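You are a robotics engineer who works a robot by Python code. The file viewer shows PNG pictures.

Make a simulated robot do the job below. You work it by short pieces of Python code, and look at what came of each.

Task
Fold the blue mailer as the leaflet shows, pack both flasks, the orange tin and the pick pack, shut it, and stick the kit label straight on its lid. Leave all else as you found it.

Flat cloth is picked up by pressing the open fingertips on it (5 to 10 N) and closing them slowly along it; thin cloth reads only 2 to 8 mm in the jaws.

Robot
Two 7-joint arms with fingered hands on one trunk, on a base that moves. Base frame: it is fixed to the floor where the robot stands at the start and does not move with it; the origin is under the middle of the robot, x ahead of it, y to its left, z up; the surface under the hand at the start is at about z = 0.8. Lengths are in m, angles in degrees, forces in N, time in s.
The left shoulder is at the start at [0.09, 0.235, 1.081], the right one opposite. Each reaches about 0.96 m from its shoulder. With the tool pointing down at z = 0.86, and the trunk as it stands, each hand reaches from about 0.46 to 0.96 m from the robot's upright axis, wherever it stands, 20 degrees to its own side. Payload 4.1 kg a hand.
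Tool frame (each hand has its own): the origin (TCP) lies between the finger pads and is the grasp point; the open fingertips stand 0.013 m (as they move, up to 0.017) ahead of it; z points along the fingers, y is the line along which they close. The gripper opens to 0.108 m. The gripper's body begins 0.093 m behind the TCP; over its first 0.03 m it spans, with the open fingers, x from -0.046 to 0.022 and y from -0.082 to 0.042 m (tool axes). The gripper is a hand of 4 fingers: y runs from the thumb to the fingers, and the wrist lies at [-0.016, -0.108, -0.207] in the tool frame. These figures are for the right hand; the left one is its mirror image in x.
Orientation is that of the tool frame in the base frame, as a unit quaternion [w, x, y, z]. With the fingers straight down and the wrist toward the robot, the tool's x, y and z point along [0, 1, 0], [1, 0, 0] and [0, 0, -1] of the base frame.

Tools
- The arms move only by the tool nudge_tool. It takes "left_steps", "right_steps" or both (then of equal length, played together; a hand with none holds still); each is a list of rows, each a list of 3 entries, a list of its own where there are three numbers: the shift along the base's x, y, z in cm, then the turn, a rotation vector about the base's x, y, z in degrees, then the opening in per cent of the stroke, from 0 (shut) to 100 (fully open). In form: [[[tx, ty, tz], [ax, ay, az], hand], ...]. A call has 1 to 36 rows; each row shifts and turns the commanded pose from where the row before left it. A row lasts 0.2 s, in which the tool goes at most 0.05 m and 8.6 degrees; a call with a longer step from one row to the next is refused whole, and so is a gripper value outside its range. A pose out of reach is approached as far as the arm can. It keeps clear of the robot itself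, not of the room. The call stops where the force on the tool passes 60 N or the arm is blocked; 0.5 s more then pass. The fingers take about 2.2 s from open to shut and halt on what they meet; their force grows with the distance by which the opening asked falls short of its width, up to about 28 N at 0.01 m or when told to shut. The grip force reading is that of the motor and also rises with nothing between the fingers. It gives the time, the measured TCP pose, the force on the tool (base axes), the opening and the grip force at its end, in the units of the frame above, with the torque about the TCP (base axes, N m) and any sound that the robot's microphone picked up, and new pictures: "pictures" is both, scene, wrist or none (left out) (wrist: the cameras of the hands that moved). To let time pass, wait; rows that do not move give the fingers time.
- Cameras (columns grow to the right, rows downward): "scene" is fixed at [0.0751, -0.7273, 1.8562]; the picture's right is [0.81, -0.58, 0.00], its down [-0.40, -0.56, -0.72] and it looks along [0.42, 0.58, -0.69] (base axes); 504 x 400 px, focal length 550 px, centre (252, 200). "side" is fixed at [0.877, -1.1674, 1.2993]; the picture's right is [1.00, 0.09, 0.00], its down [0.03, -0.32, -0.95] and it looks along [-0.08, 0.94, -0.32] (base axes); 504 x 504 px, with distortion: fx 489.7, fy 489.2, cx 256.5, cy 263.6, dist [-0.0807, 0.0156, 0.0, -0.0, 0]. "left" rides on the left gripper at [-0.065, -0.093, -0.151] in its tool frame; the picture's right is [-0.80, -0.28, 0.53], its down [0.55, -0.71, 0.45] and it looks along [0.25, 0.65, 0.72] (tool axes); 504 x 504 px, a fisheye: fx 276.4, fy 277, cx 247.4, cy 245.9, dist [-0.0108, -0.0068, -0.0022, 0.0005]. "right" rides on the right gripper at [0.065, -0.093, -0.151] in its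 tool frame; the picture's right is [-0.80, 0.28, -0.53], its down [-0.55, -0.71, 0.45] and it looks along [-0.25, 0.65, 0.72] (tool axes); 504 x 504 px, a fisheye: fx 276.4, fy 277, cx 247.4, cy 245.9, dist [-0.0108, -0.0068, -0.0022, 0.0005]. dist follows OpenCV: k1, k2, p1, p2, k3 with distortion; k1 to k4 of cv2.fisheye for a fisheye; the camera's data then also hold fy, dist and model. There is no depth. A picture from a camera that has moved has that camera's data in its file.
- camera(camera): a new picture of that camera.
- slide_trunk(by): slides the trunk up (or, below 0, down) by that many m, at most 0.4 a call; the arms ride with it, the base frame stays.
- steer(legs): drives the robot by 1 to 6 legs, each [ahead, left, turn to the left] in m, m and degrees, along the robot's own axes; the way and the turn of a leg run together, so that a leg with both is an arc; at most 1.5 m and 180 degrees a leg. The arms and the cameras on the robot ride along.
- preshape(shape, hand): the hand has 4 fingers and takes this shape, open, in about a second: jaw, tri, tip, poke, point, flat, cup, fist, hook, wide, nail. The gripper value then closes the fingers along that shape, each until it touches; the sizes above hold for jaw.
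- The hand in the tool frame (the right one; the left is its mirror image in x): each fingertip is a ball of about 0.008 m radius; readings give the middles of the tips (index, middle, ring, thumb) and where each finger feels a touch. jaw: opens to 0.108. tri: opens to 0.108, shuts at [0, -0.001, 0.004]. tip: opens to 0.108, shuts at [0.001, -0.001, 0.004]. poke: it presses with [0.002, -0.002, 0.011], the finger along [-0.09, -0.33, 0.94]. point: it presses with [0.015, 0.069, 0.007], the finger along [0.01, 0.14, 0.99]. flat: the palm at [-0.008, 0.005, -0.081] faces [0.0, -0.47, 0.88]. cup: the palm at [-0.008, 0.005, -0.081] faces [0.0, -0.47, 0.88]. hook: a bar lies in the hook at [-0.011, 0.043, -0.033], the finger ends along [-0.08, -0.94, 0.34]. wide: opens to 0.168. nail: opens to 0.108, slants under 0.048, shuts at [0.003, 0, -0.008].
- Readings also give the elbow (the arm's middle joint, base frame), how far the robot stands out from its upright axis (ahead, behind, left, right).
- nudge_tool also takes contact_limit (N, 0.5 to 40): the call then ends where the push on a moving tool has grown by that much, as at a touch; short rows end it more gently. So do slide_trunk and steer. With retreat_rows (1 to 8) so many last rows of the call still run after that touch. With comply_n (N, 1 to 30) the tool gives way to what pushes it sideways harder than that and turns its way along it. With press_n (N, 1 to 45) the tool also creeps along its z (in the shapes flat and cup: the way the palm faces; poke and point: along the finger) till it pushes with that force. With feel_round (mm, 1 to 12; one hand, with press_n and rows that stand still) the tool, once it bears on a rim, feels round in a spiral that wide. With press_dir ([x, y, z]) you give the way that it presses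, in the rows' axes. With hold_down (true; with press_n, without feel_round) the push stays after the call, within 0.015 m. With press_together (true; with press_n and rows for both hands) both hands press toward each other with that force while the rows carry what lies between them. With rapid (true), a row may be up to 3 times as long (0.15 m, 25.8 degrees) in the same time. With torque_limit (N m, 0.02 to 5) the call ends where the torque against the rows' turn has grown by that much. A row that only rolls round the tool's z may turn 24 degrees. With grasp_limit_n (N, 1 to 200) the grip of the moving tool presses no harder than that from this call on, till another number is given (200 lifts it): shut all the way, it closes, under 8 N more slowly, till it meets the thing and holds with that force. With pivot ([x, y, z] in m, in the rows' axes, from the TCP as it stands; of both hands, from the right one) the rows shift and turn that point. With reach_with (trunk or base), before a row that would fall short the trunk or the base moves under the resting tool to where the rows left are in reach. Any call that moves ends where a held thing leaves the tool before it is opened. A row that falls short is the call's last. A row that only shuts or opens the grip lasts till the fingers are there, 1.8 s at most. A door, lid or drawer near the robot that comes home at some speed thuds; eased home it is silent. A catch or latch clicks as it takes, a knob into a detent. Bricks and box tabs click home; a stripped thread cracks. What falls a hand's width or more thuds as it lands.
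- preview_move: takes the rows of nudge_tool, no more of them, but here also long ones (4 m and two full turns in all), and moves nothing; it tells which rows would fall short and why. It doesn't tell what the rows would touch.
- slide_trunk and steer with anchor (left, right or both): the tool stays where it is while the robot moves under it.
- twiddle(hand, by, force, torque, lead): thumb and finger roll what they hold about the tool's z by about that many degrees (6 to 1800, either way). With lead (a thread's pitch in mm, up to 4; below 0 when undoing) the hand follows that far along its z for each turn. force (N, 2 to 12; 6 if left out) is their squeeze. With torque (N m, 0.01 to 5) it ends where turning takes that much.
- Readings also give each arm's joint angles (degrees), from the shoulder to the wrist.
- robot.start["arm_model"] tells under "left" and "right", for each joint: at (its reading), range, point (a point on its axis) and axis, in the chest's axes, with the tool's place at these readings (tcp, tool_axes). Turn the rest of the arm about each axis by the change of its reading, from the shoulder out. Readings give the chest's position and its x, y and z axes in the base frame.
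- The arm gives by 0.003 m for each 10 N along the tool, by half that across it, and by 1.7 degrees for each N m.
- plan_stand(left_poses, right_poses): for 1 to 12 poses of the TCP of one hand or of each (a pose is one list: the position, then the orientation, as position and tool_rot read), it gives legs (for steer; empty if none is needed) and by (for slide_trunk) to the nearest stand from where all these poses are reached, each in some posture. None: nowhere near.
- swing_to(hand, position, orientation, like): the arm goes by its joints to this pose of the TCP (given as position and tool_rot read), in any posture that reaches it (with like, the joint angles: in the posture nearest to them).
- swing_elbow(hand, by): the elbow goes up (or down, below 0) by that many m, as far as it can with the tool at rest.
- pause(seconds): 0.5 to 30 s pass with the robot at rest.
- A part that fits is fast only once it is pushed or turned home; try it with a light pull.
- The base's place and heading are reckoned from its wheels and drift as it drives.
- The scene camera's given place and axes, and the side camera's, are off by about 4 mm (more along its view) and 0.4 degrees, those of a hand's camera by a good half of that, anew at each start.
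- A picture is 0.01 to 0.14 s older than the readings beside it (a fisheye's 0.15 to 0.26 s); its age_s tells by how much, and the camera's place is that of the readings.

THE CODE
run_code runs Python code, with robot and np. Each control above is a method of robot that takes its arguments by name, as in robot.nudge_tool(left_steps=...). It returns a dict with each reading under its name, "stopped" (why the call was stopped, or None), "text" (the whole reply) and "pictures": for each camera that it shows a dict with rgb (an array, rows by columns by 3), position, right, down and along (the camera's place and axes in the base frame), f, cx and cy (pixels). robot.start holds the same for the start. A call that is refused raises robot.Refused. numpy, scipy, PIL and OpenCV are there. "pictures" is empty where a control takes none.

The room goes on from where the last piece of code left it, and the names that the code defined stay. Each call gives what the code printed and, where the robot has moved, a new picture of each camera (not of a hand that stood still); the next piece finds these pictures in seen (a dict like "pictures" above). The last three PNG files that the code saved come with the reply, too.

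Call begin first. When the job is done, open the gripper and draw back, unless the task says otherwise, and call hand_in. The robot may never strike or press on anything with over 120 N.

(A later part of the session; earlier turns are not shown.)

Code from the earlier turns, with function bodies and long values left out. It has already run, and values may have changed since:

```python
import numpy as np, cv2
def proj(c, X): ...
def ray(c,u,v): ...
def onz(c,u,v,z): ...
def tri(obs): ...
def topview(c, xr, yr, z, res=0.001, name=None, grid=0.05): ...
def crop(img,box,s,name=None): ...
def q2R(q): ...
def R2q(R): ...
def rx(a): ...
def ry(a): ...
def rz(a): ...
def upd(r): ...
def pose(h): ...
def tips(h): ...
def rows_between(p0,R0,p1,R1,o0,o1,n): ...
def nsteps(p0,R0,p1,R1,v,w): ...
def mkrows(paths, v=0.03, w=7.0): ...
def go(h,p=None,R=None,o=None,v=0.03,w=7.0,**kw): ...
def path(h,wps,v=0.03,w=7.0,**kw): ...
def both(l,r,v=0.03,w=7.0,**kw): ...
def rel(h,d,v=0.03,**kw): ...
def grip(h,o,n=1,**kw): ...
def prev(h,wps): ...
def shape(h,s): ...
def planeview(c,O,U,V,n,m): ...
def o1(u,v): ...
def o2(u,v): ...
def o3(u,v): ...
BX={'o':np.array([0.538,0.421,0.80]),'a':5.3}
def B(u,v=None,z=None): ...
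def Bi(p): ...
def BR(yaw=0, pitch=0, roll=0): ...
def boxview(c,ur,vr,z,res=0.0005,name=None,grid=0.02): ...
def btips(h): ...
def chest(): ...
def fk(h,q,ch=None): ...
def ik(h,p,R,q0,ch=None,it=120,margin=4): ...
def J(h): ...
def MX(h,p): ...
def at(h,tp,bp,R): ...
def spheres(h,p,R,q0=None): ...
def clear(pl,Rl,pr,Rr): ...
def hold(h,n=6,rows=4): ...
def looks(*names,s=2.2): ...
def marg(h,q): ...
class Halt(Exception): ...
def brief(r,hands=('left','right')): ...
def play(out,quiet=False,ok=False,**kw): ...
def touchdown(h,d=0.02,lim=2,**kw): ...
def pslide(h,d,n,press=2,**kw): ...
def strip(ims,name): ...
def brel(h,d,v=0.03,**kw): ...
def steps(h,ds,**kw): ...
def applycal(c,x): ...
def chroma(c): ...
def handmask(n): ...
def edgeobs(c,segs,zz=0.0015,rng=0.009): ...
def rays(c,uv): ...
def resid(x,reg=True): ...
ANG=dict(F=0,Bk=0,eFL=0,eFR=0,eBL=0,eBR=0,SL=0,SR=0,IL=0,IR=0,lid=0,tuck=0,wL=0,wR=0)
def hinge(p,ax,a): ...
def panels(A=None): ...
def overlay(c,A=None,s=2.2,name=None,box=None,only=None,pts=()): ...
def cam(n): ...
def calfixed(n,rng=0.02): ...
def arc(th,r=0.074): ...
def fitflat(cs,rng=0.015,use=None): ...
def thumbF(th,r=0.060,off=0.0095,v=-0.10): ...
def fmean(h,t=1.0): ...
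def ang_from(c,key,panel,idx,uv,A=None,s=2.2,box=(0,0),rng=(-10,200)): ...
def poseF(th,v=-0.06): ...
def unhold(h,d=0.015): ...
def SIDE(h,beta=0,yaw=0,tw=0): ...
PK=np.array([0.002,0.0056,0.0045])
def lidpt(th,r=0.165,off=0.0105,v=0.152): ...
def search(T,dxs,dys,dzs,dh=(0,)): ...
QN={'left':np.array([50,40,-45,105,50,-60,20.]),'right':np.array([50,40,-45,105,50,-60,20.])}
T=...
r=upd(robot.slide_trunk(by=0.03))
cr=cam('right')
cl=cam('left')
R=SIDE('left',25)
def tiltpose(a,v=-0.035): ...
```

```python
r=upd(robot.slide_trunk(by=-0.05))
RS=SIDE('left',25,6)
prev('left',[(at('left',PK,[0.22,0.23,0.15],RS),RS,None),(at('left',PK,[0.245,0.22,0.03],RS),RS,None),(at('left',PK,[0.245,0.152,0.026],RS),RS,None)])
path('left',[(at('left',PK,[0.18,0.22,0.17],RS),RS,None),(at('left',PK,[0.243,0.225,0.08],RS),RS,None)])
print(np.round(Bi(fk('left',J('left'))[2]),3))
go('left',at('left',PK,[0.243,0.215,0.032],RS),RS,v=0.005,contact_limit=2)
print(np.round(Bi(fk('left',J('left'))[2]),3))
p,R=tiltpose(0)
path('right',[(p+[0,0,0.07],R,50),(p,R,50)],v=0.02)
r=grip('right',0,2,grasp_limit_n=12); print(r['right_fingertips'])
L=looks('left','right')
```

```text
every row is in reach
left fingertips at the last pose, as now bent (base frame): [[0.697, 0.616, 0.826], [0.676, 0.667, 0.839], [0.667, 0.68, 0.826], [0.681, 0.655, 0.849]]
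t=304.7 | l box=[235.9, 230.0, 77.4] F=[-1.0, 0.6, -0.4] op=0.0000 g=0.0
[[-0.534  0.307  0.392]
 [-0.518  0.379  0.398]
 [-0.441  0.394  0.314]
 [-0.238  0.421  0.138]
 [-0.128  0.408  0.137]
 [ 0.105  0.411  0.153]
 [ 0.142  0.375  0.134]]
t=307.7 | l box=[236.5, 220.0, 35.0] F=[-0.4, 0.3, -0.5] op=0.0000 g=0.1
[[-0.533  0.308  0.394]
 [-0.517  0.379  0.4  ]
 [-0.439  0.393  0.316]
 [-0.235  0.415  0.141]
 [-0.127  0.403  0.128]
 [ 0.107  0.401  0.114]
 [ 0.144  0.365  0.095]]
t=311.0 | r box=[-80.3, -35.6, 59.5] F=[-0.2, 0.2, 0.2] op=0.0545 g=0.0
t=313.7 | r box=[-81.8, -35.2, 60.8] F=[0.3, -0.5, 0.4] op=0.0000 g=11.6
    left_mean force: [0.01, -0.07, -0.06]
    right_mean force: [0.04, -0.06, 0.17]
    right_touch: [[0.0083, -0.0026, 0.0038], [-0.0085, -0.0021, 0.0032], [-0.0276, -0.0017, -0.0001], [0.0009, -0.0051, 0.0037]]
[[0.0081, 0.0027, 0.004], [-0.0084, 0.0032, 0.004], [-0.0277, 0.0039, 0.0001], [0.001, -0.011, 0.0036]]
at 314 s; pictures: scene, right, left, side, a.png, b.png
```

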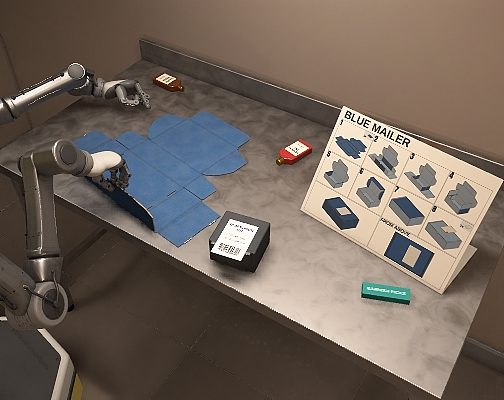

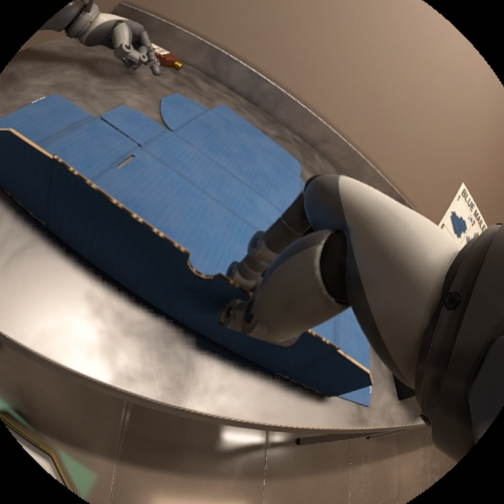

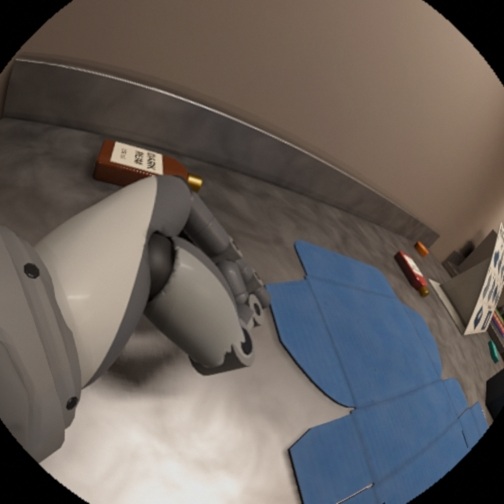

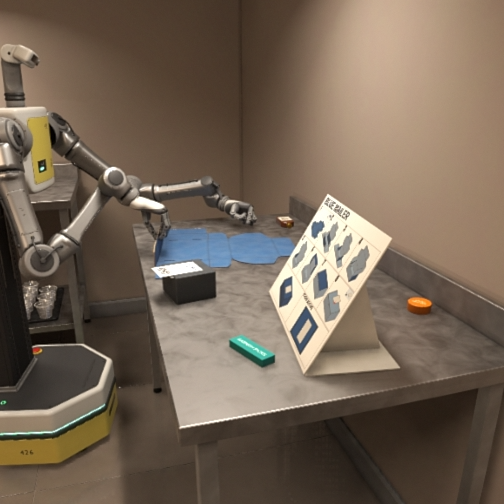

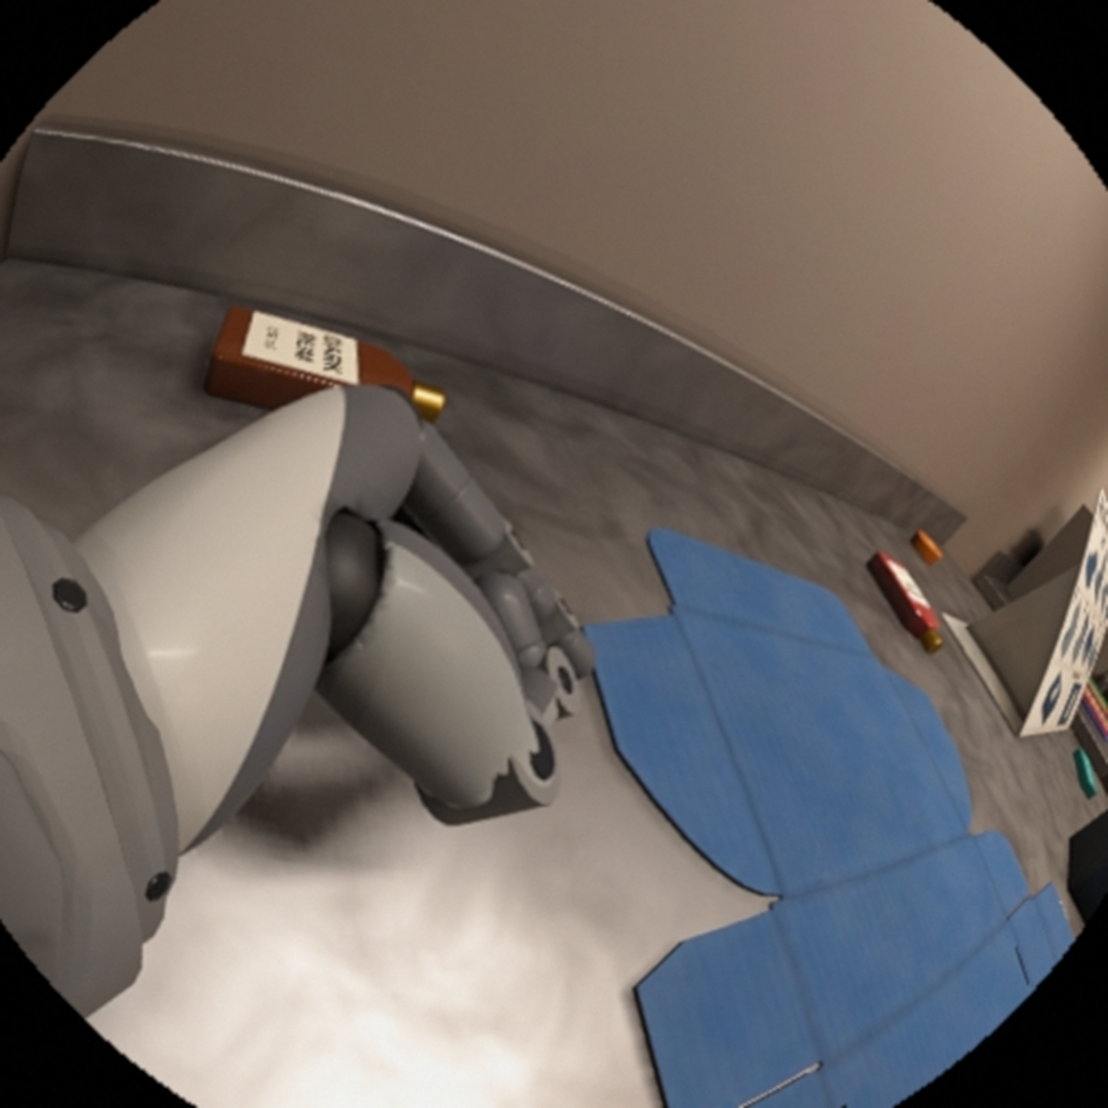

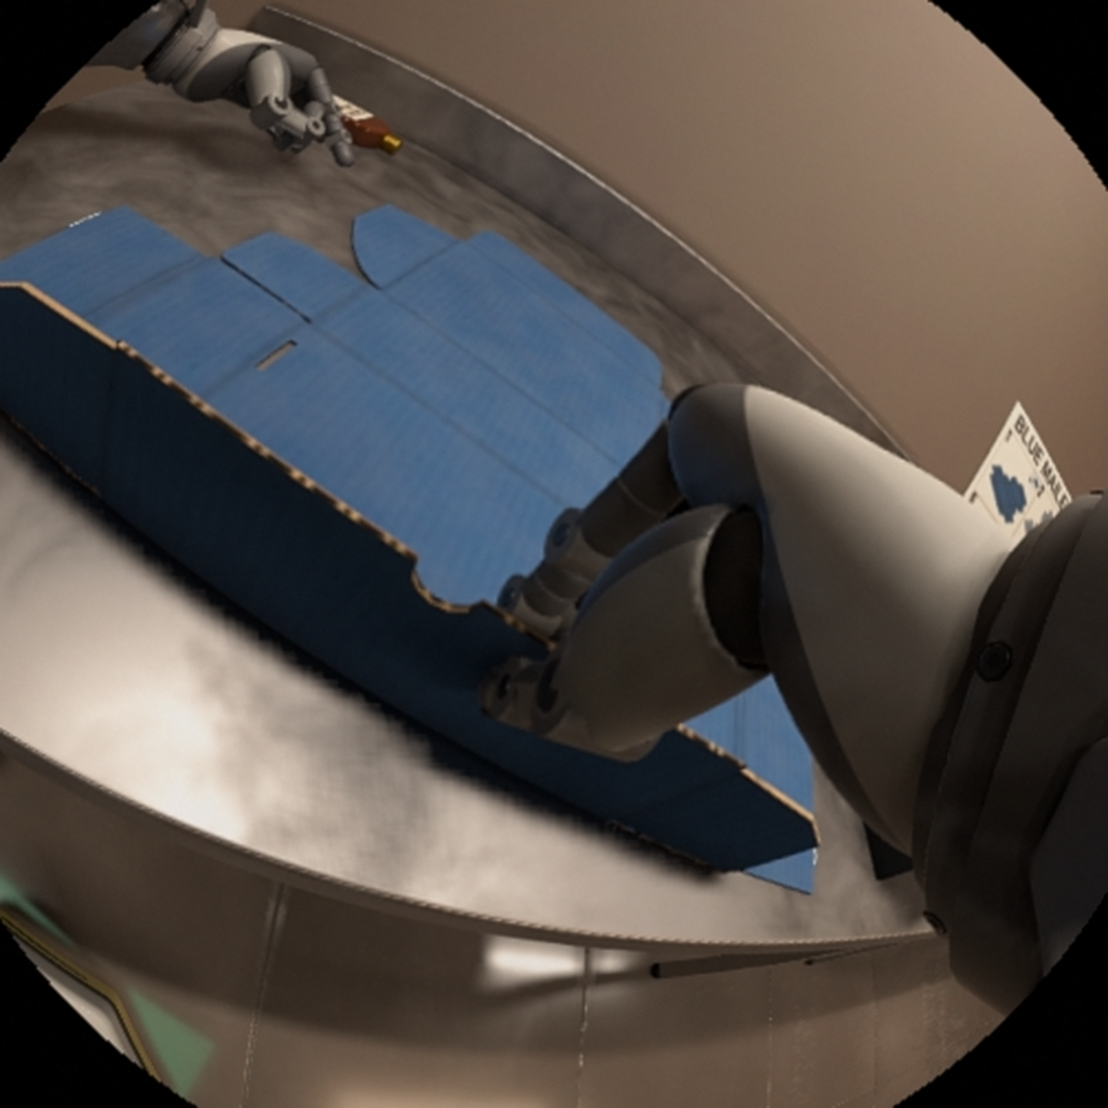

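```python
path('right',[(*tiltpose(a),0) for a in np.arange(2,22.1,2)],v=0.012)
fmean('right',0.6)
L=looks('left'); crop(cam('side'),(130,130,310,290),6,'b.png'); crop(cam('scene'),(50,50,300,260),4.5,'c.png')
```

```text
t=318.6 | r box=[-24.3, -35.1, 226.1] F=[-0.4, 0.8, -0.7] op=0.0000 g=11.2
    right_touch: [[0.0092, -0.0017, 0.0025], [-0.0098, -0.0022, 0.0042], [-0.0273, -0.0015, -0.0017], [-0.0003, -0.0048, 0.0054]]
   mean right [-0.22 -0.22 -0.87] [[0.0086, -0.0022, 0.003], [-0.0099, -0.0024, 0.0037], [-0.0269, -0.0017, -0.0014], [-0.0003, -0.0049, 0.0053]]
at 319 s; pictures: scene, right, side, a.png, b.png, c.png
```

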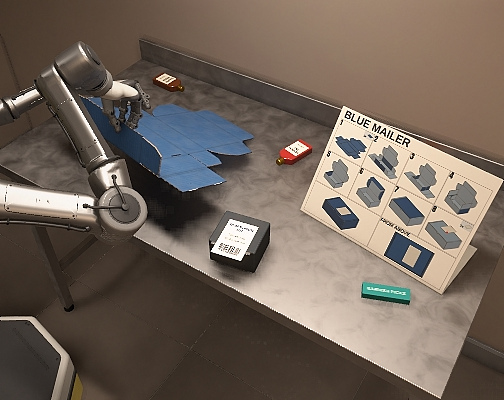

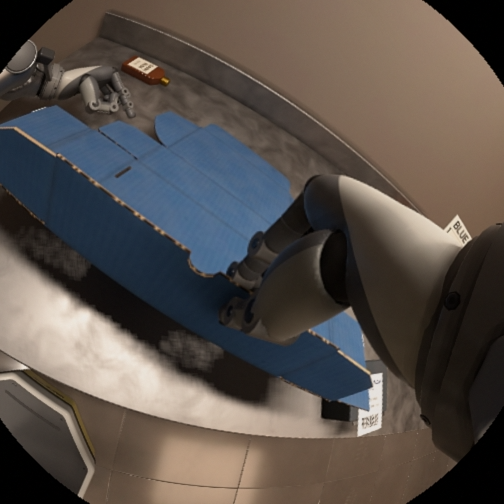

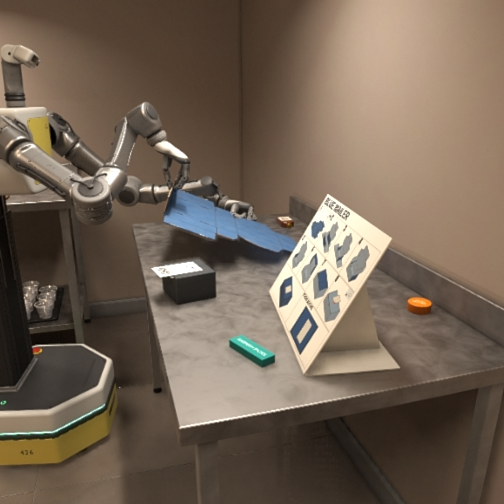

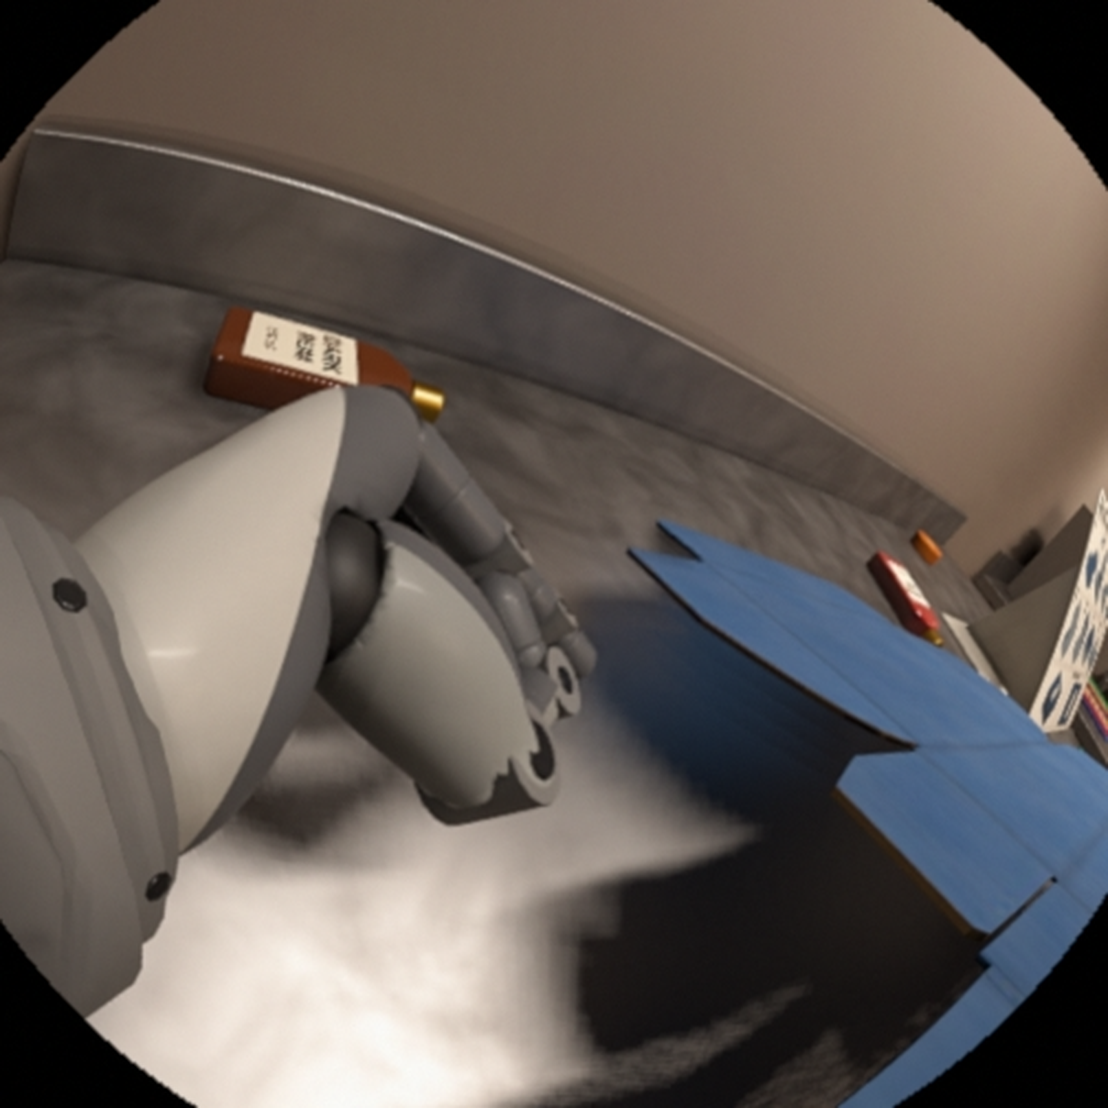

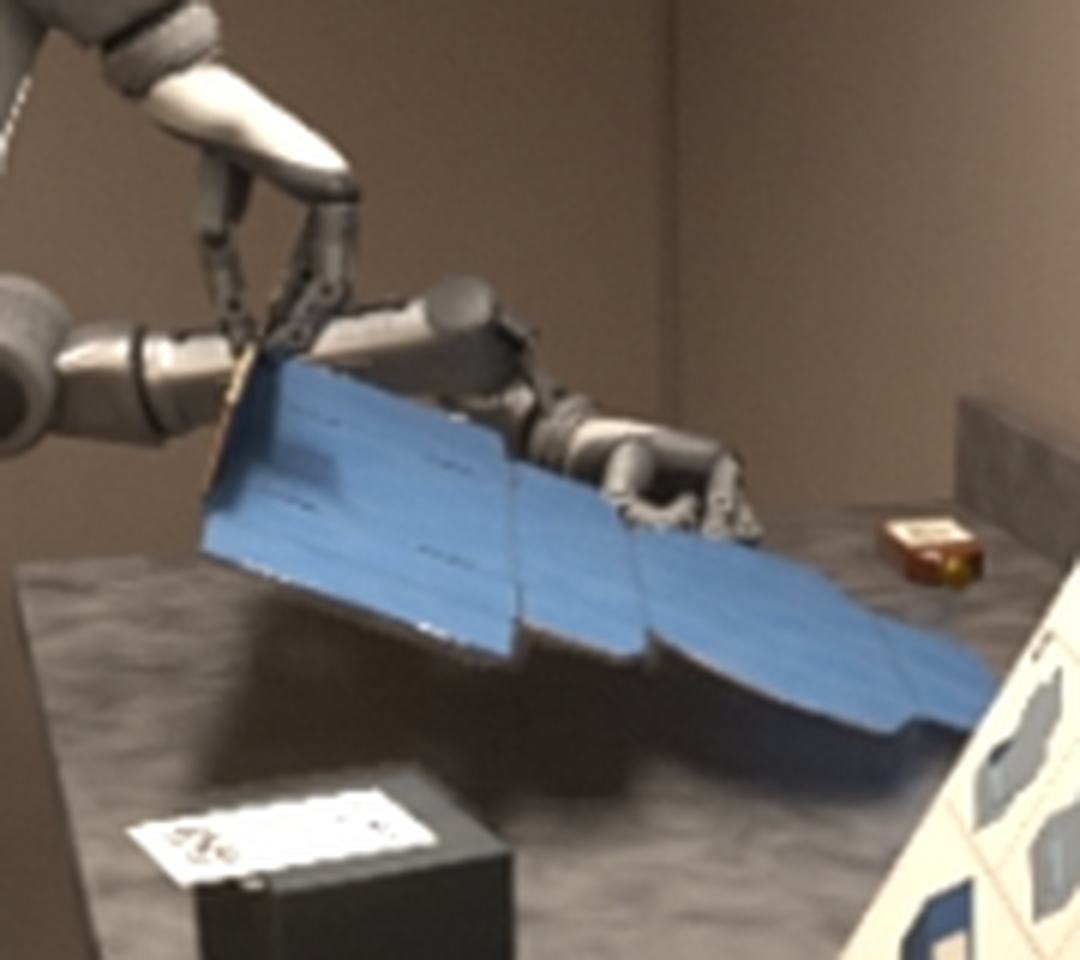

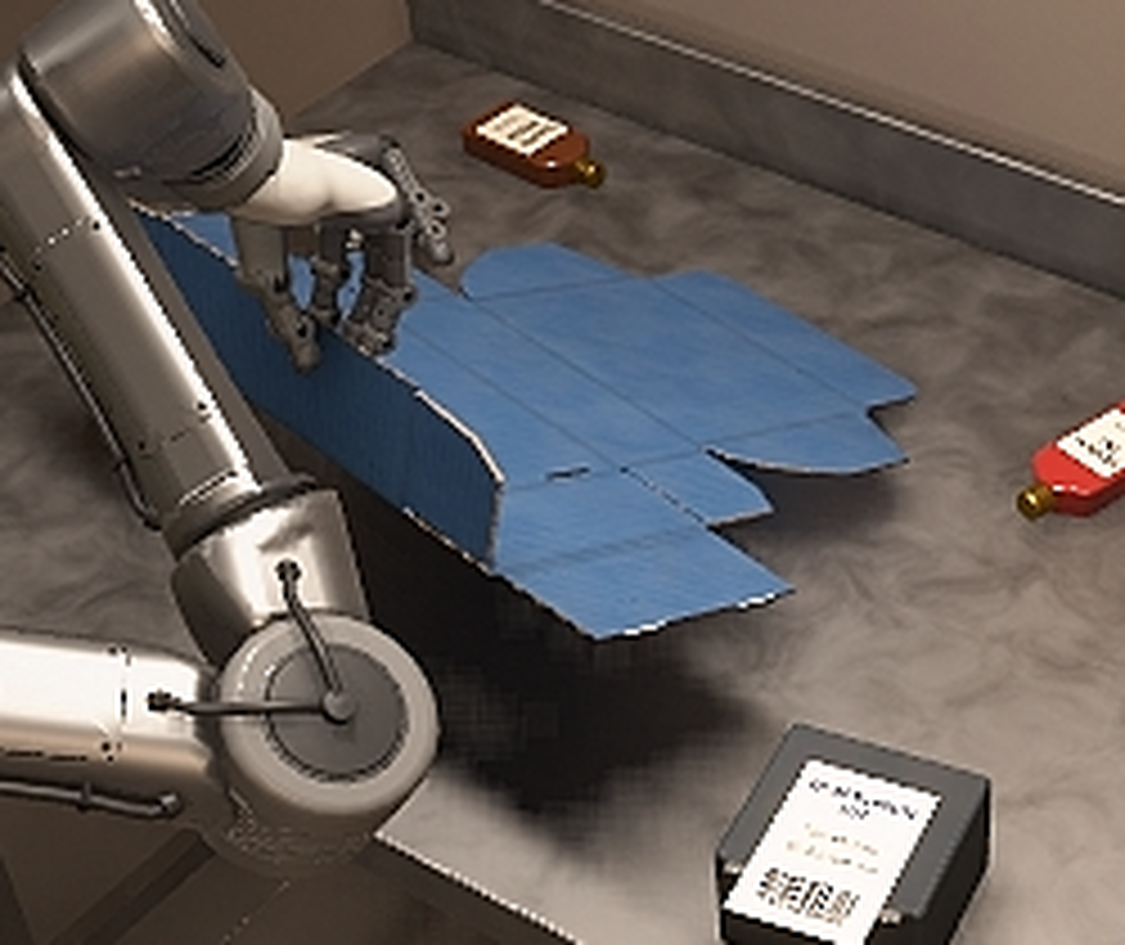

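```python
go('left',at('left',PK,[0.243,0.2,0.027],RS),RS,v=0.005,contact_limit=1.5)
go('left',at('left',PK,[0.245,0.155,0.026],RS),RS,v=0.005,contact_limit=1.5,ok=True); print(btips('left'))
L=looks('left'); crop(cam('right'),(0,30,250,230),4.5,'b.png')
```

```text
t=320.5 | l box=[238.4, 203.1, 26.9] F=[-0.1, 0.2, 0.0] op=0.0000 g=0.0
    right_touch: [[0.0093, -0.0023, 0.0032], [-0.0099, -0.0022, 0.0036], [-0.0271, -0.0027, -0.0005], [-0.0009, -0.0052, 0.0053]]
t=322.8 | l box=[237.6, 160.7, 25.4] F=[-0.3, 0.1, 0.1] op=0.0000 g=0.1
    right_touch: [[0.009, -0.0025, 0.0024], [-0.0097, -0.0019, 0.0042], [-0.0271, -0.0013, -0.0007], [0.0004, -0.0055, 0.0051]]
[[238.8 157.1  26.4]
 [228.2 210.2  38.9]
 [222.5 224.5  26.2]
 [230.3 197.3  49.5]]
at 323 s; pictures: scene, left, side, a.png, b.png
```

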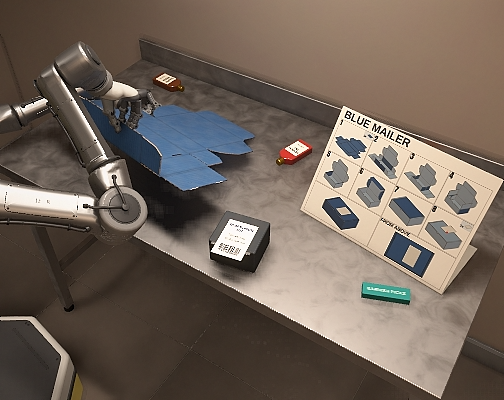

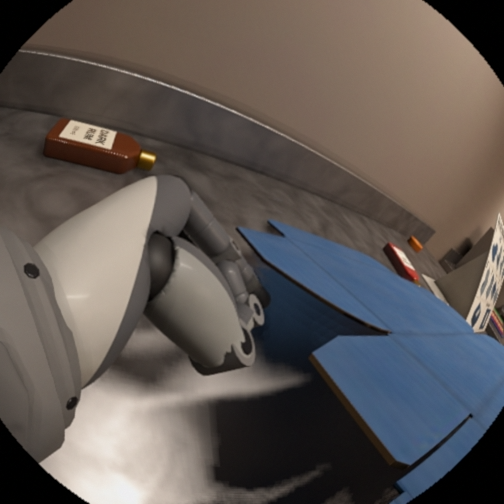

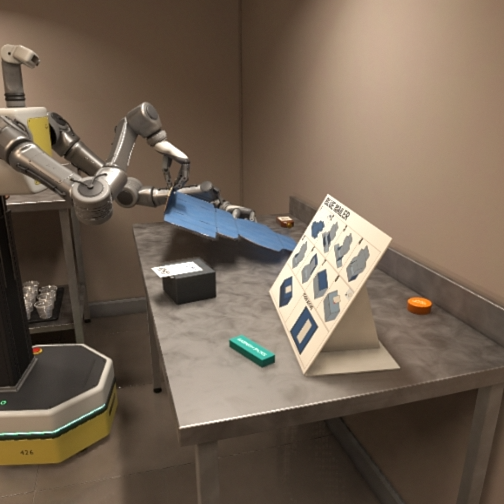

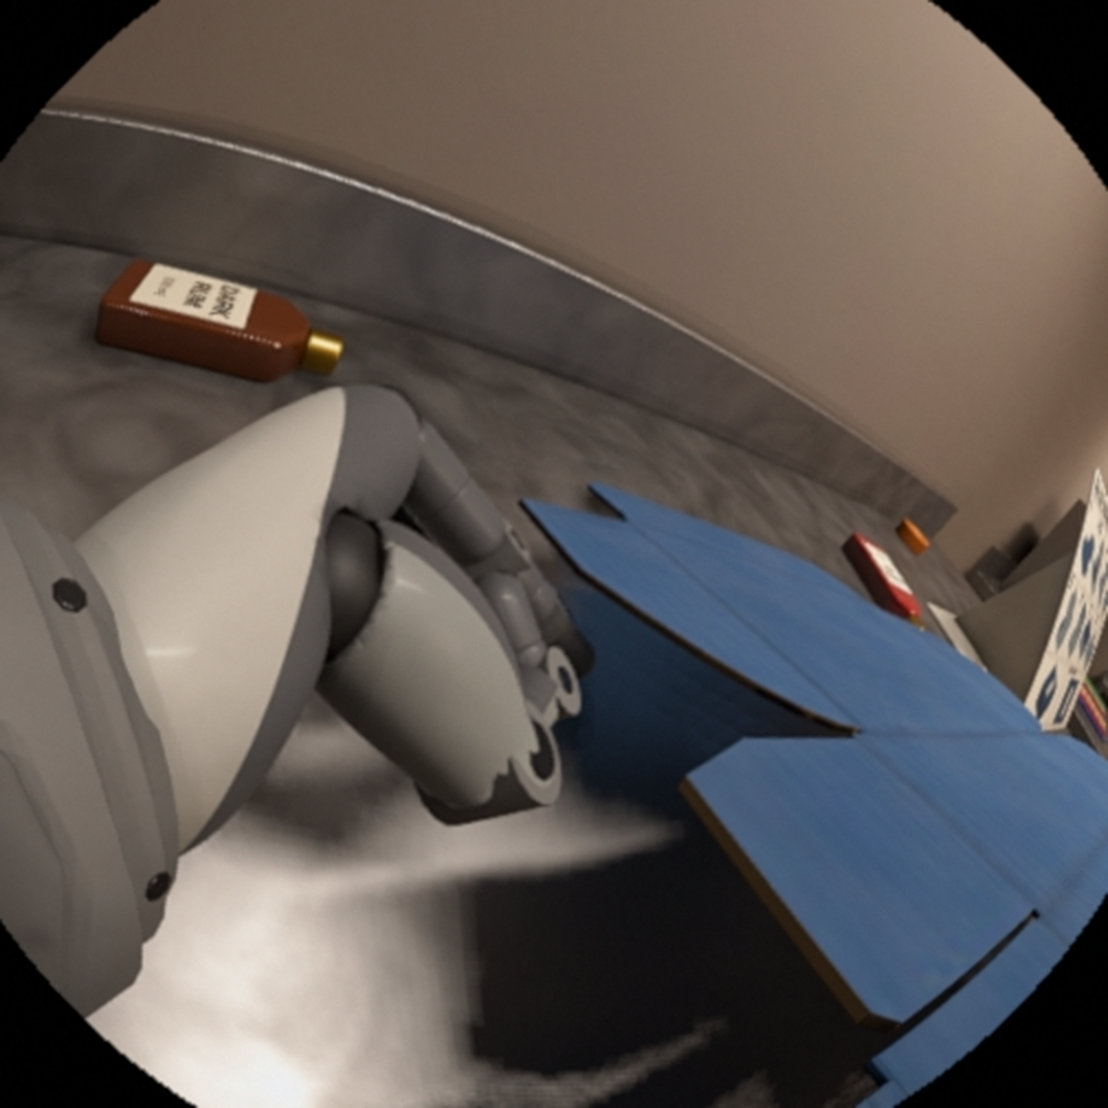

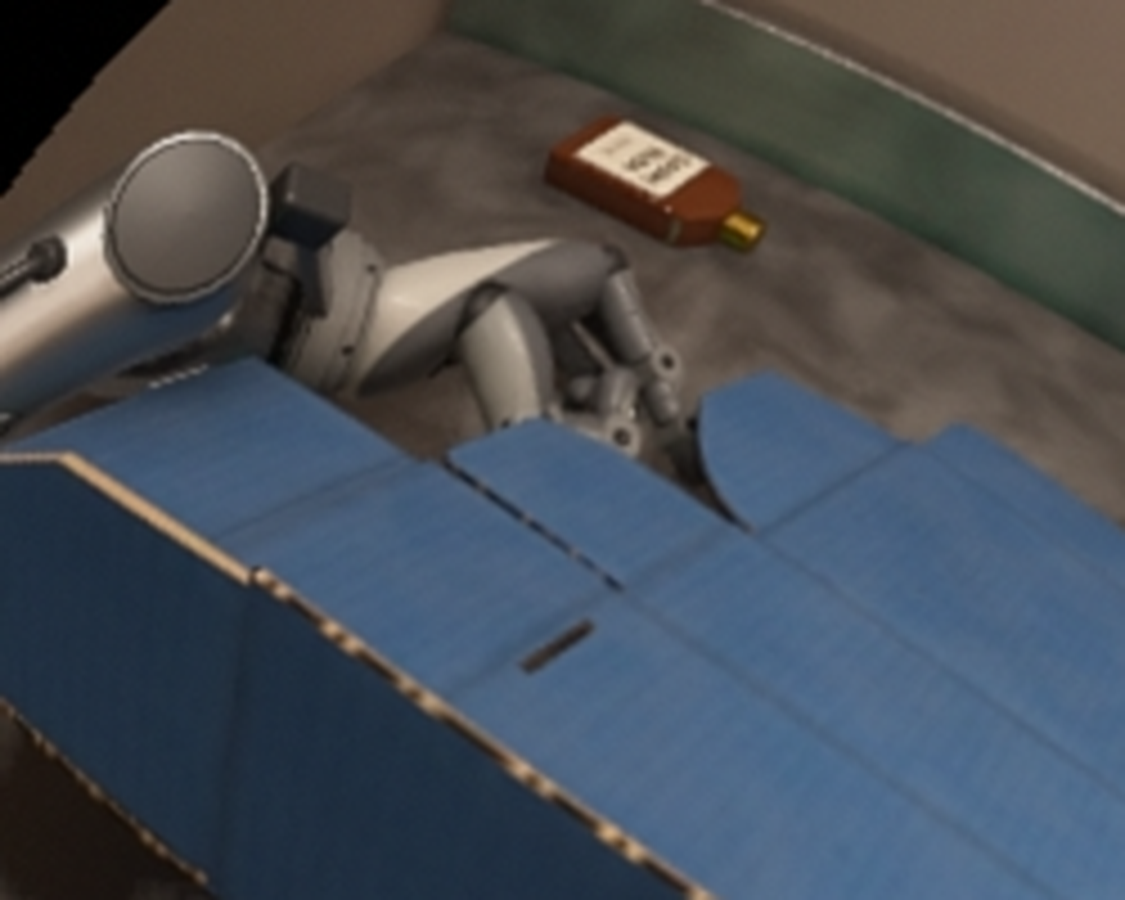

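```python
brel('left',[0.008,-0.006,0],v=0.003,contact_limit=1.5,quiet=True); print(btips('left')[0])
wp=[(*tiltpose(a),0) for a in np.arange(20,3.9,-2)]
p,R=tiltpose(0); wp+=[(p+B(-0.004,0,0.008)-B(0,0,0),BR(0,8),0),(p+B(-0.006,0,0.003)-B(0,0,0),BR(0,8),0)]
path('right',wp,v=0.01)
grip('right',60,2)
L=looks('left'); overlay(cam('right'),name='b.png'); crop(cam('side'),(130,150,310,290),6,'c.png')
```

```text
[246.  150.3  28.8]
t=329.0 | r box=[-86.7, -33.9, 62.0] F=[0.0, 0.6, 1.2] op=0.0000 g=12.2
    left_touch: [[-0.0086, 0.0015, -0.0008], -, -, -]
    right_touch: [[0.0084, -0.0022, 0.0041], [-0.0101, -0.003, 0.0033], [-0.0268, -0.0046, -0.0001], [-0.0005, -0.0046, 0.0041]]
t=331.1 | r box=[-86.7, -34.1, 62.0] F=[-0.2, -0.3, 0.0] op=0.0660 g=0.0
    left_mean force: [0.19, 0.19, -0.48]
    left_touch: [[-0.0083, -0.0009, 0.0021], -, -, -]
    right_mean force: [-0.06, -0.1, -0.13]
at 331 s; pictures: scene, right, left, side, a.png, b.png, c.png
```

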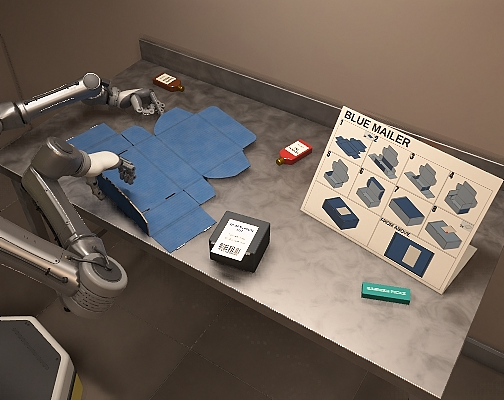

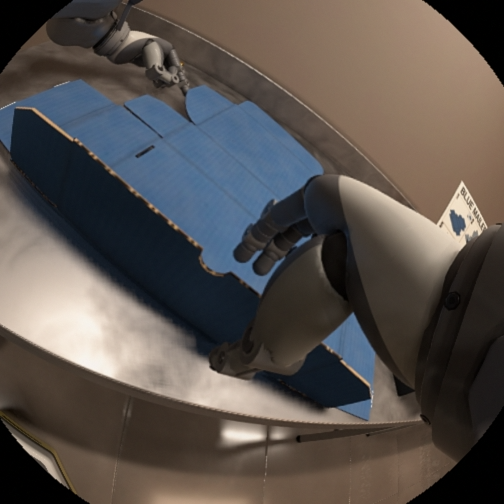

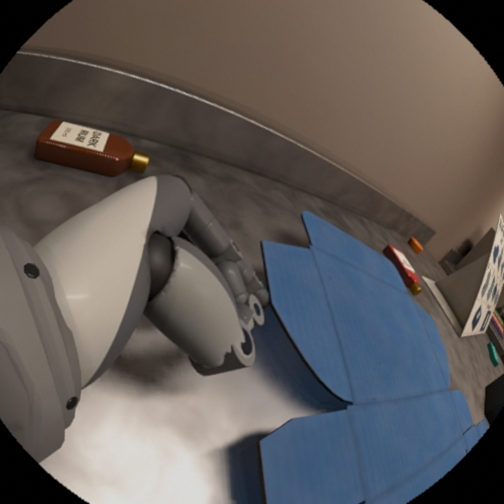

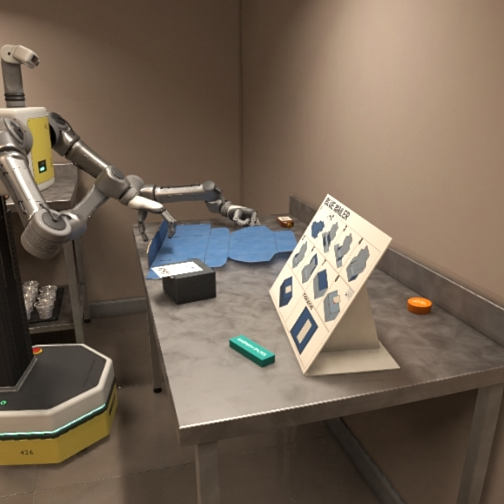

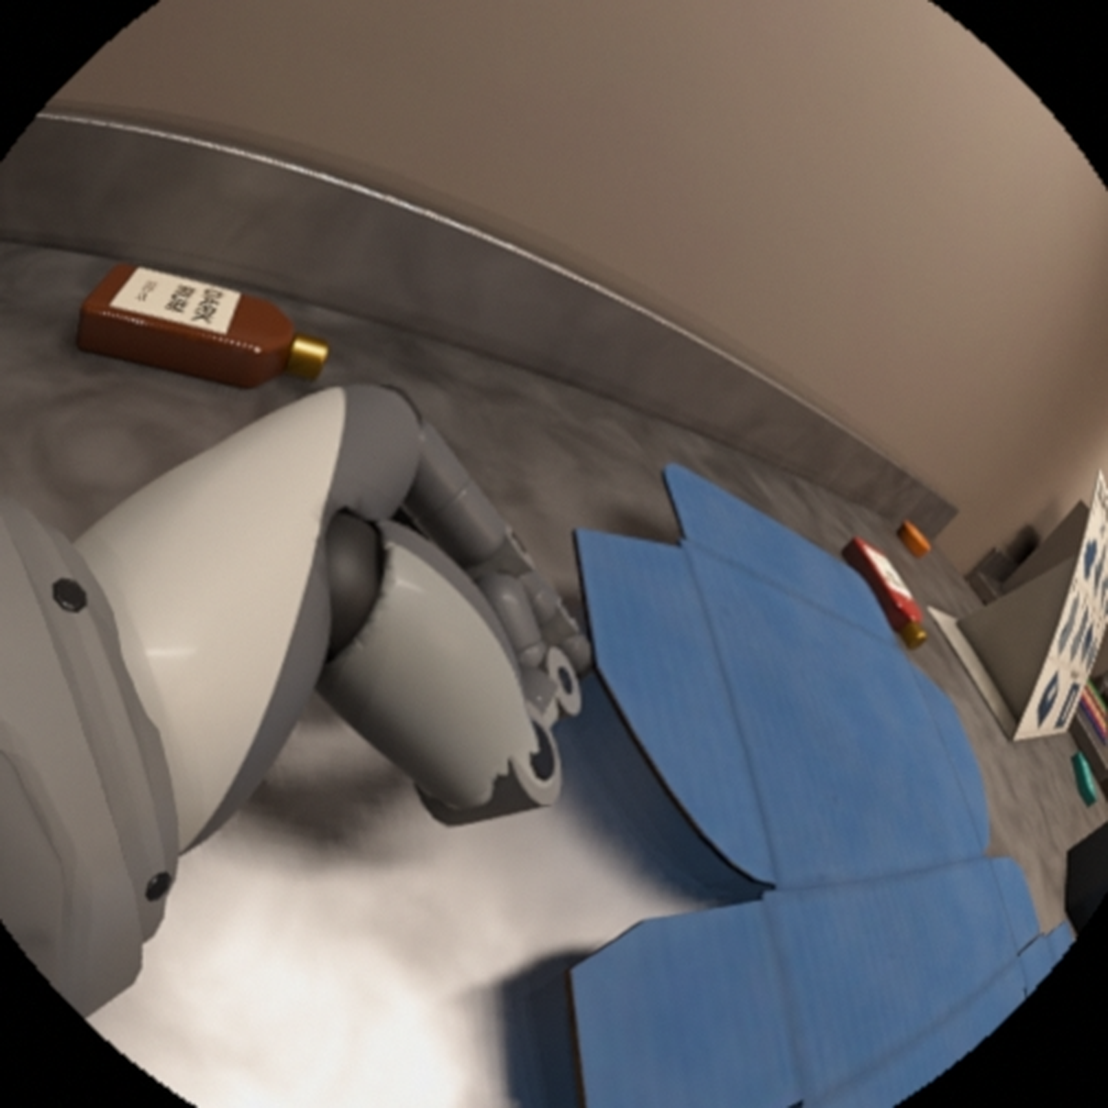

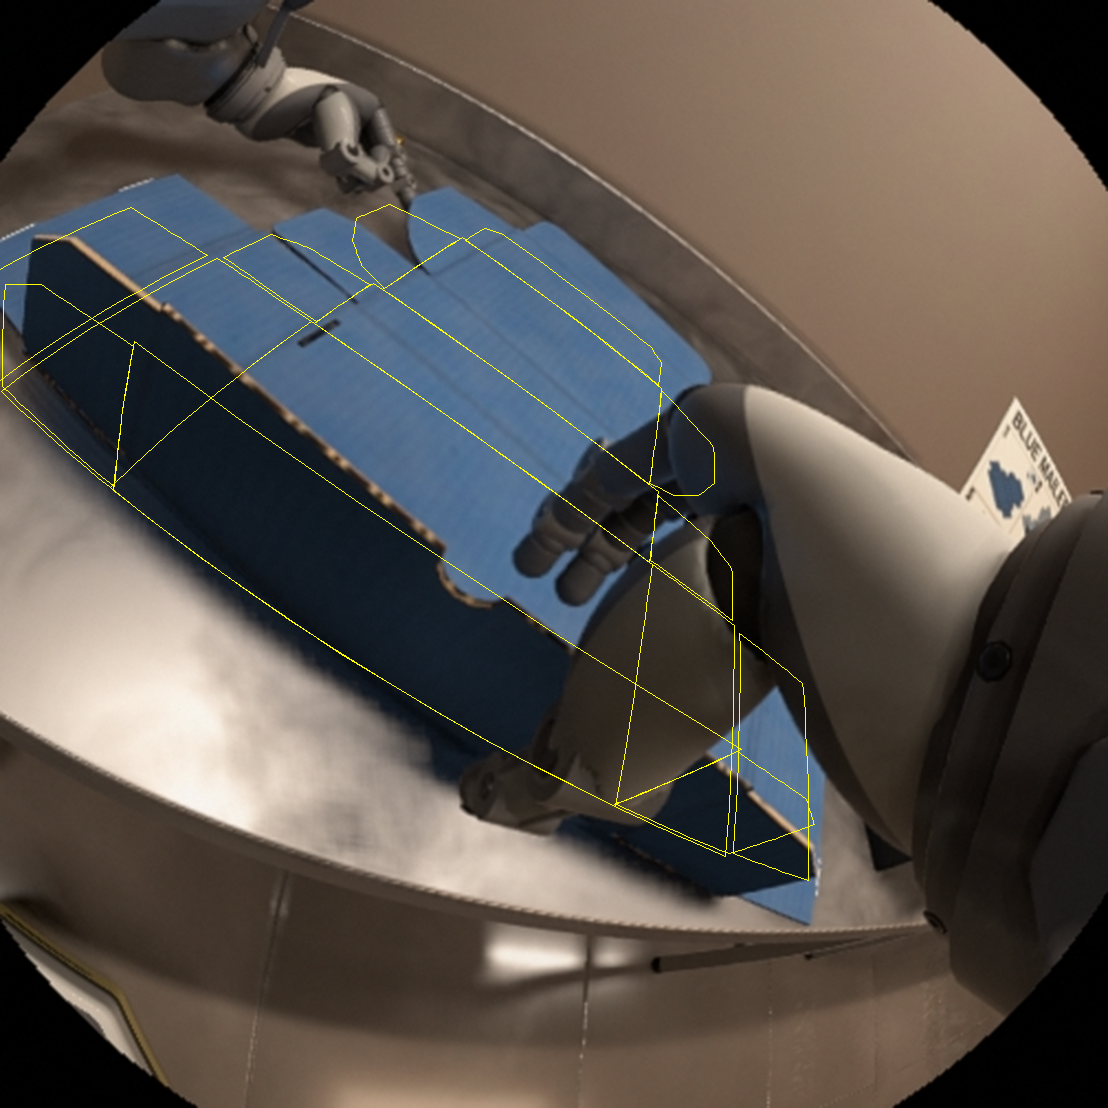

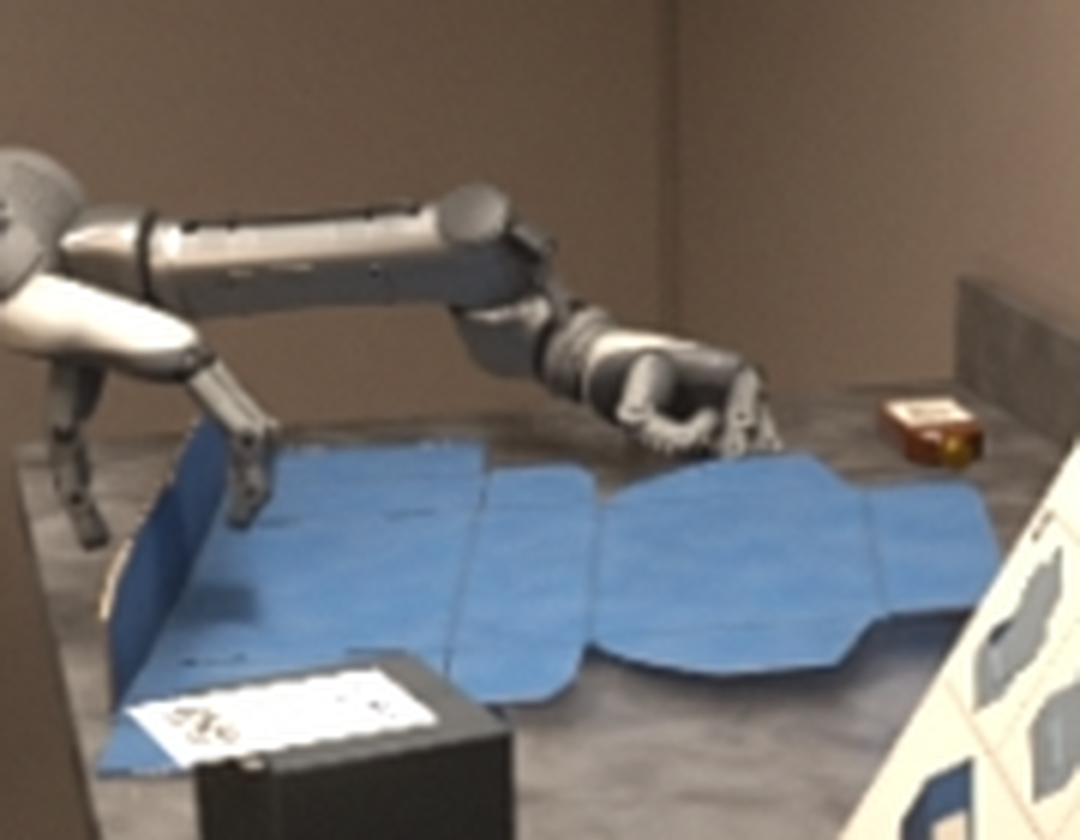

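```python
go('right',B(-0.09,-0.034,0.04),BR(-3,0),60,v=0.01,quiet=True)
r=touchdown('right',0.03,1.2,quiet=True); print(btips('right'))
hold('right',3,4)
RS=SIDE('left',18,3)
go('left',at('left',PK,[0.252,0.133,0.033],RS),RS,v=0.003,w=1.5); print(btips('left'))
L=looks('left'); overlay(cam('right'),name='b.png')
```

```text
t=335.7 | r box=[-90.8, -36.4, 15.2] F=[-0.8, 0.7, 0.1] op=0.0662 g=0.0
    stopped in row 15 (right hand): the force on the tool changed by as much as was asked
[[ -50.1  -29.7   10.1]
 [ -51.2  -47.4   11.9]
 [ -51.7  -66.1   16.2]
 [-131.4  -38.5   12.7]]
t=336.7 | r box=[-90.2, -36.1, 14.8] F=[0.0, 0.0, 2.9] op=0.0660 g=0.1
    left_mean force: [-0.23, -0.06, -0.21]
    right_mean force: [0.0, -0.56, 1.93]
    right_still pressing with: 3
    right_touch: [[0.0132, 0.0415, 0.0134], [-0.0144, 0.0385, 0.0132], -, -]
t=338.5 | l box=[245.1, 138.4, 30.8] F=[-0.4, -0.4, 0.1] op=0.0000 g=0.1
    right_still pressing with: 3
    right_touch: [-, [-0.0116, 0.0387, 0.0136], -, -]
[[244.9 134.3  32.2]
 [238.3 189.6  38.1]
 [233.5 202.6  23.7]
 [239.  178.1  50. ]]
at 339 s; pictures: scene, right, left, side, a.png, b.png
```

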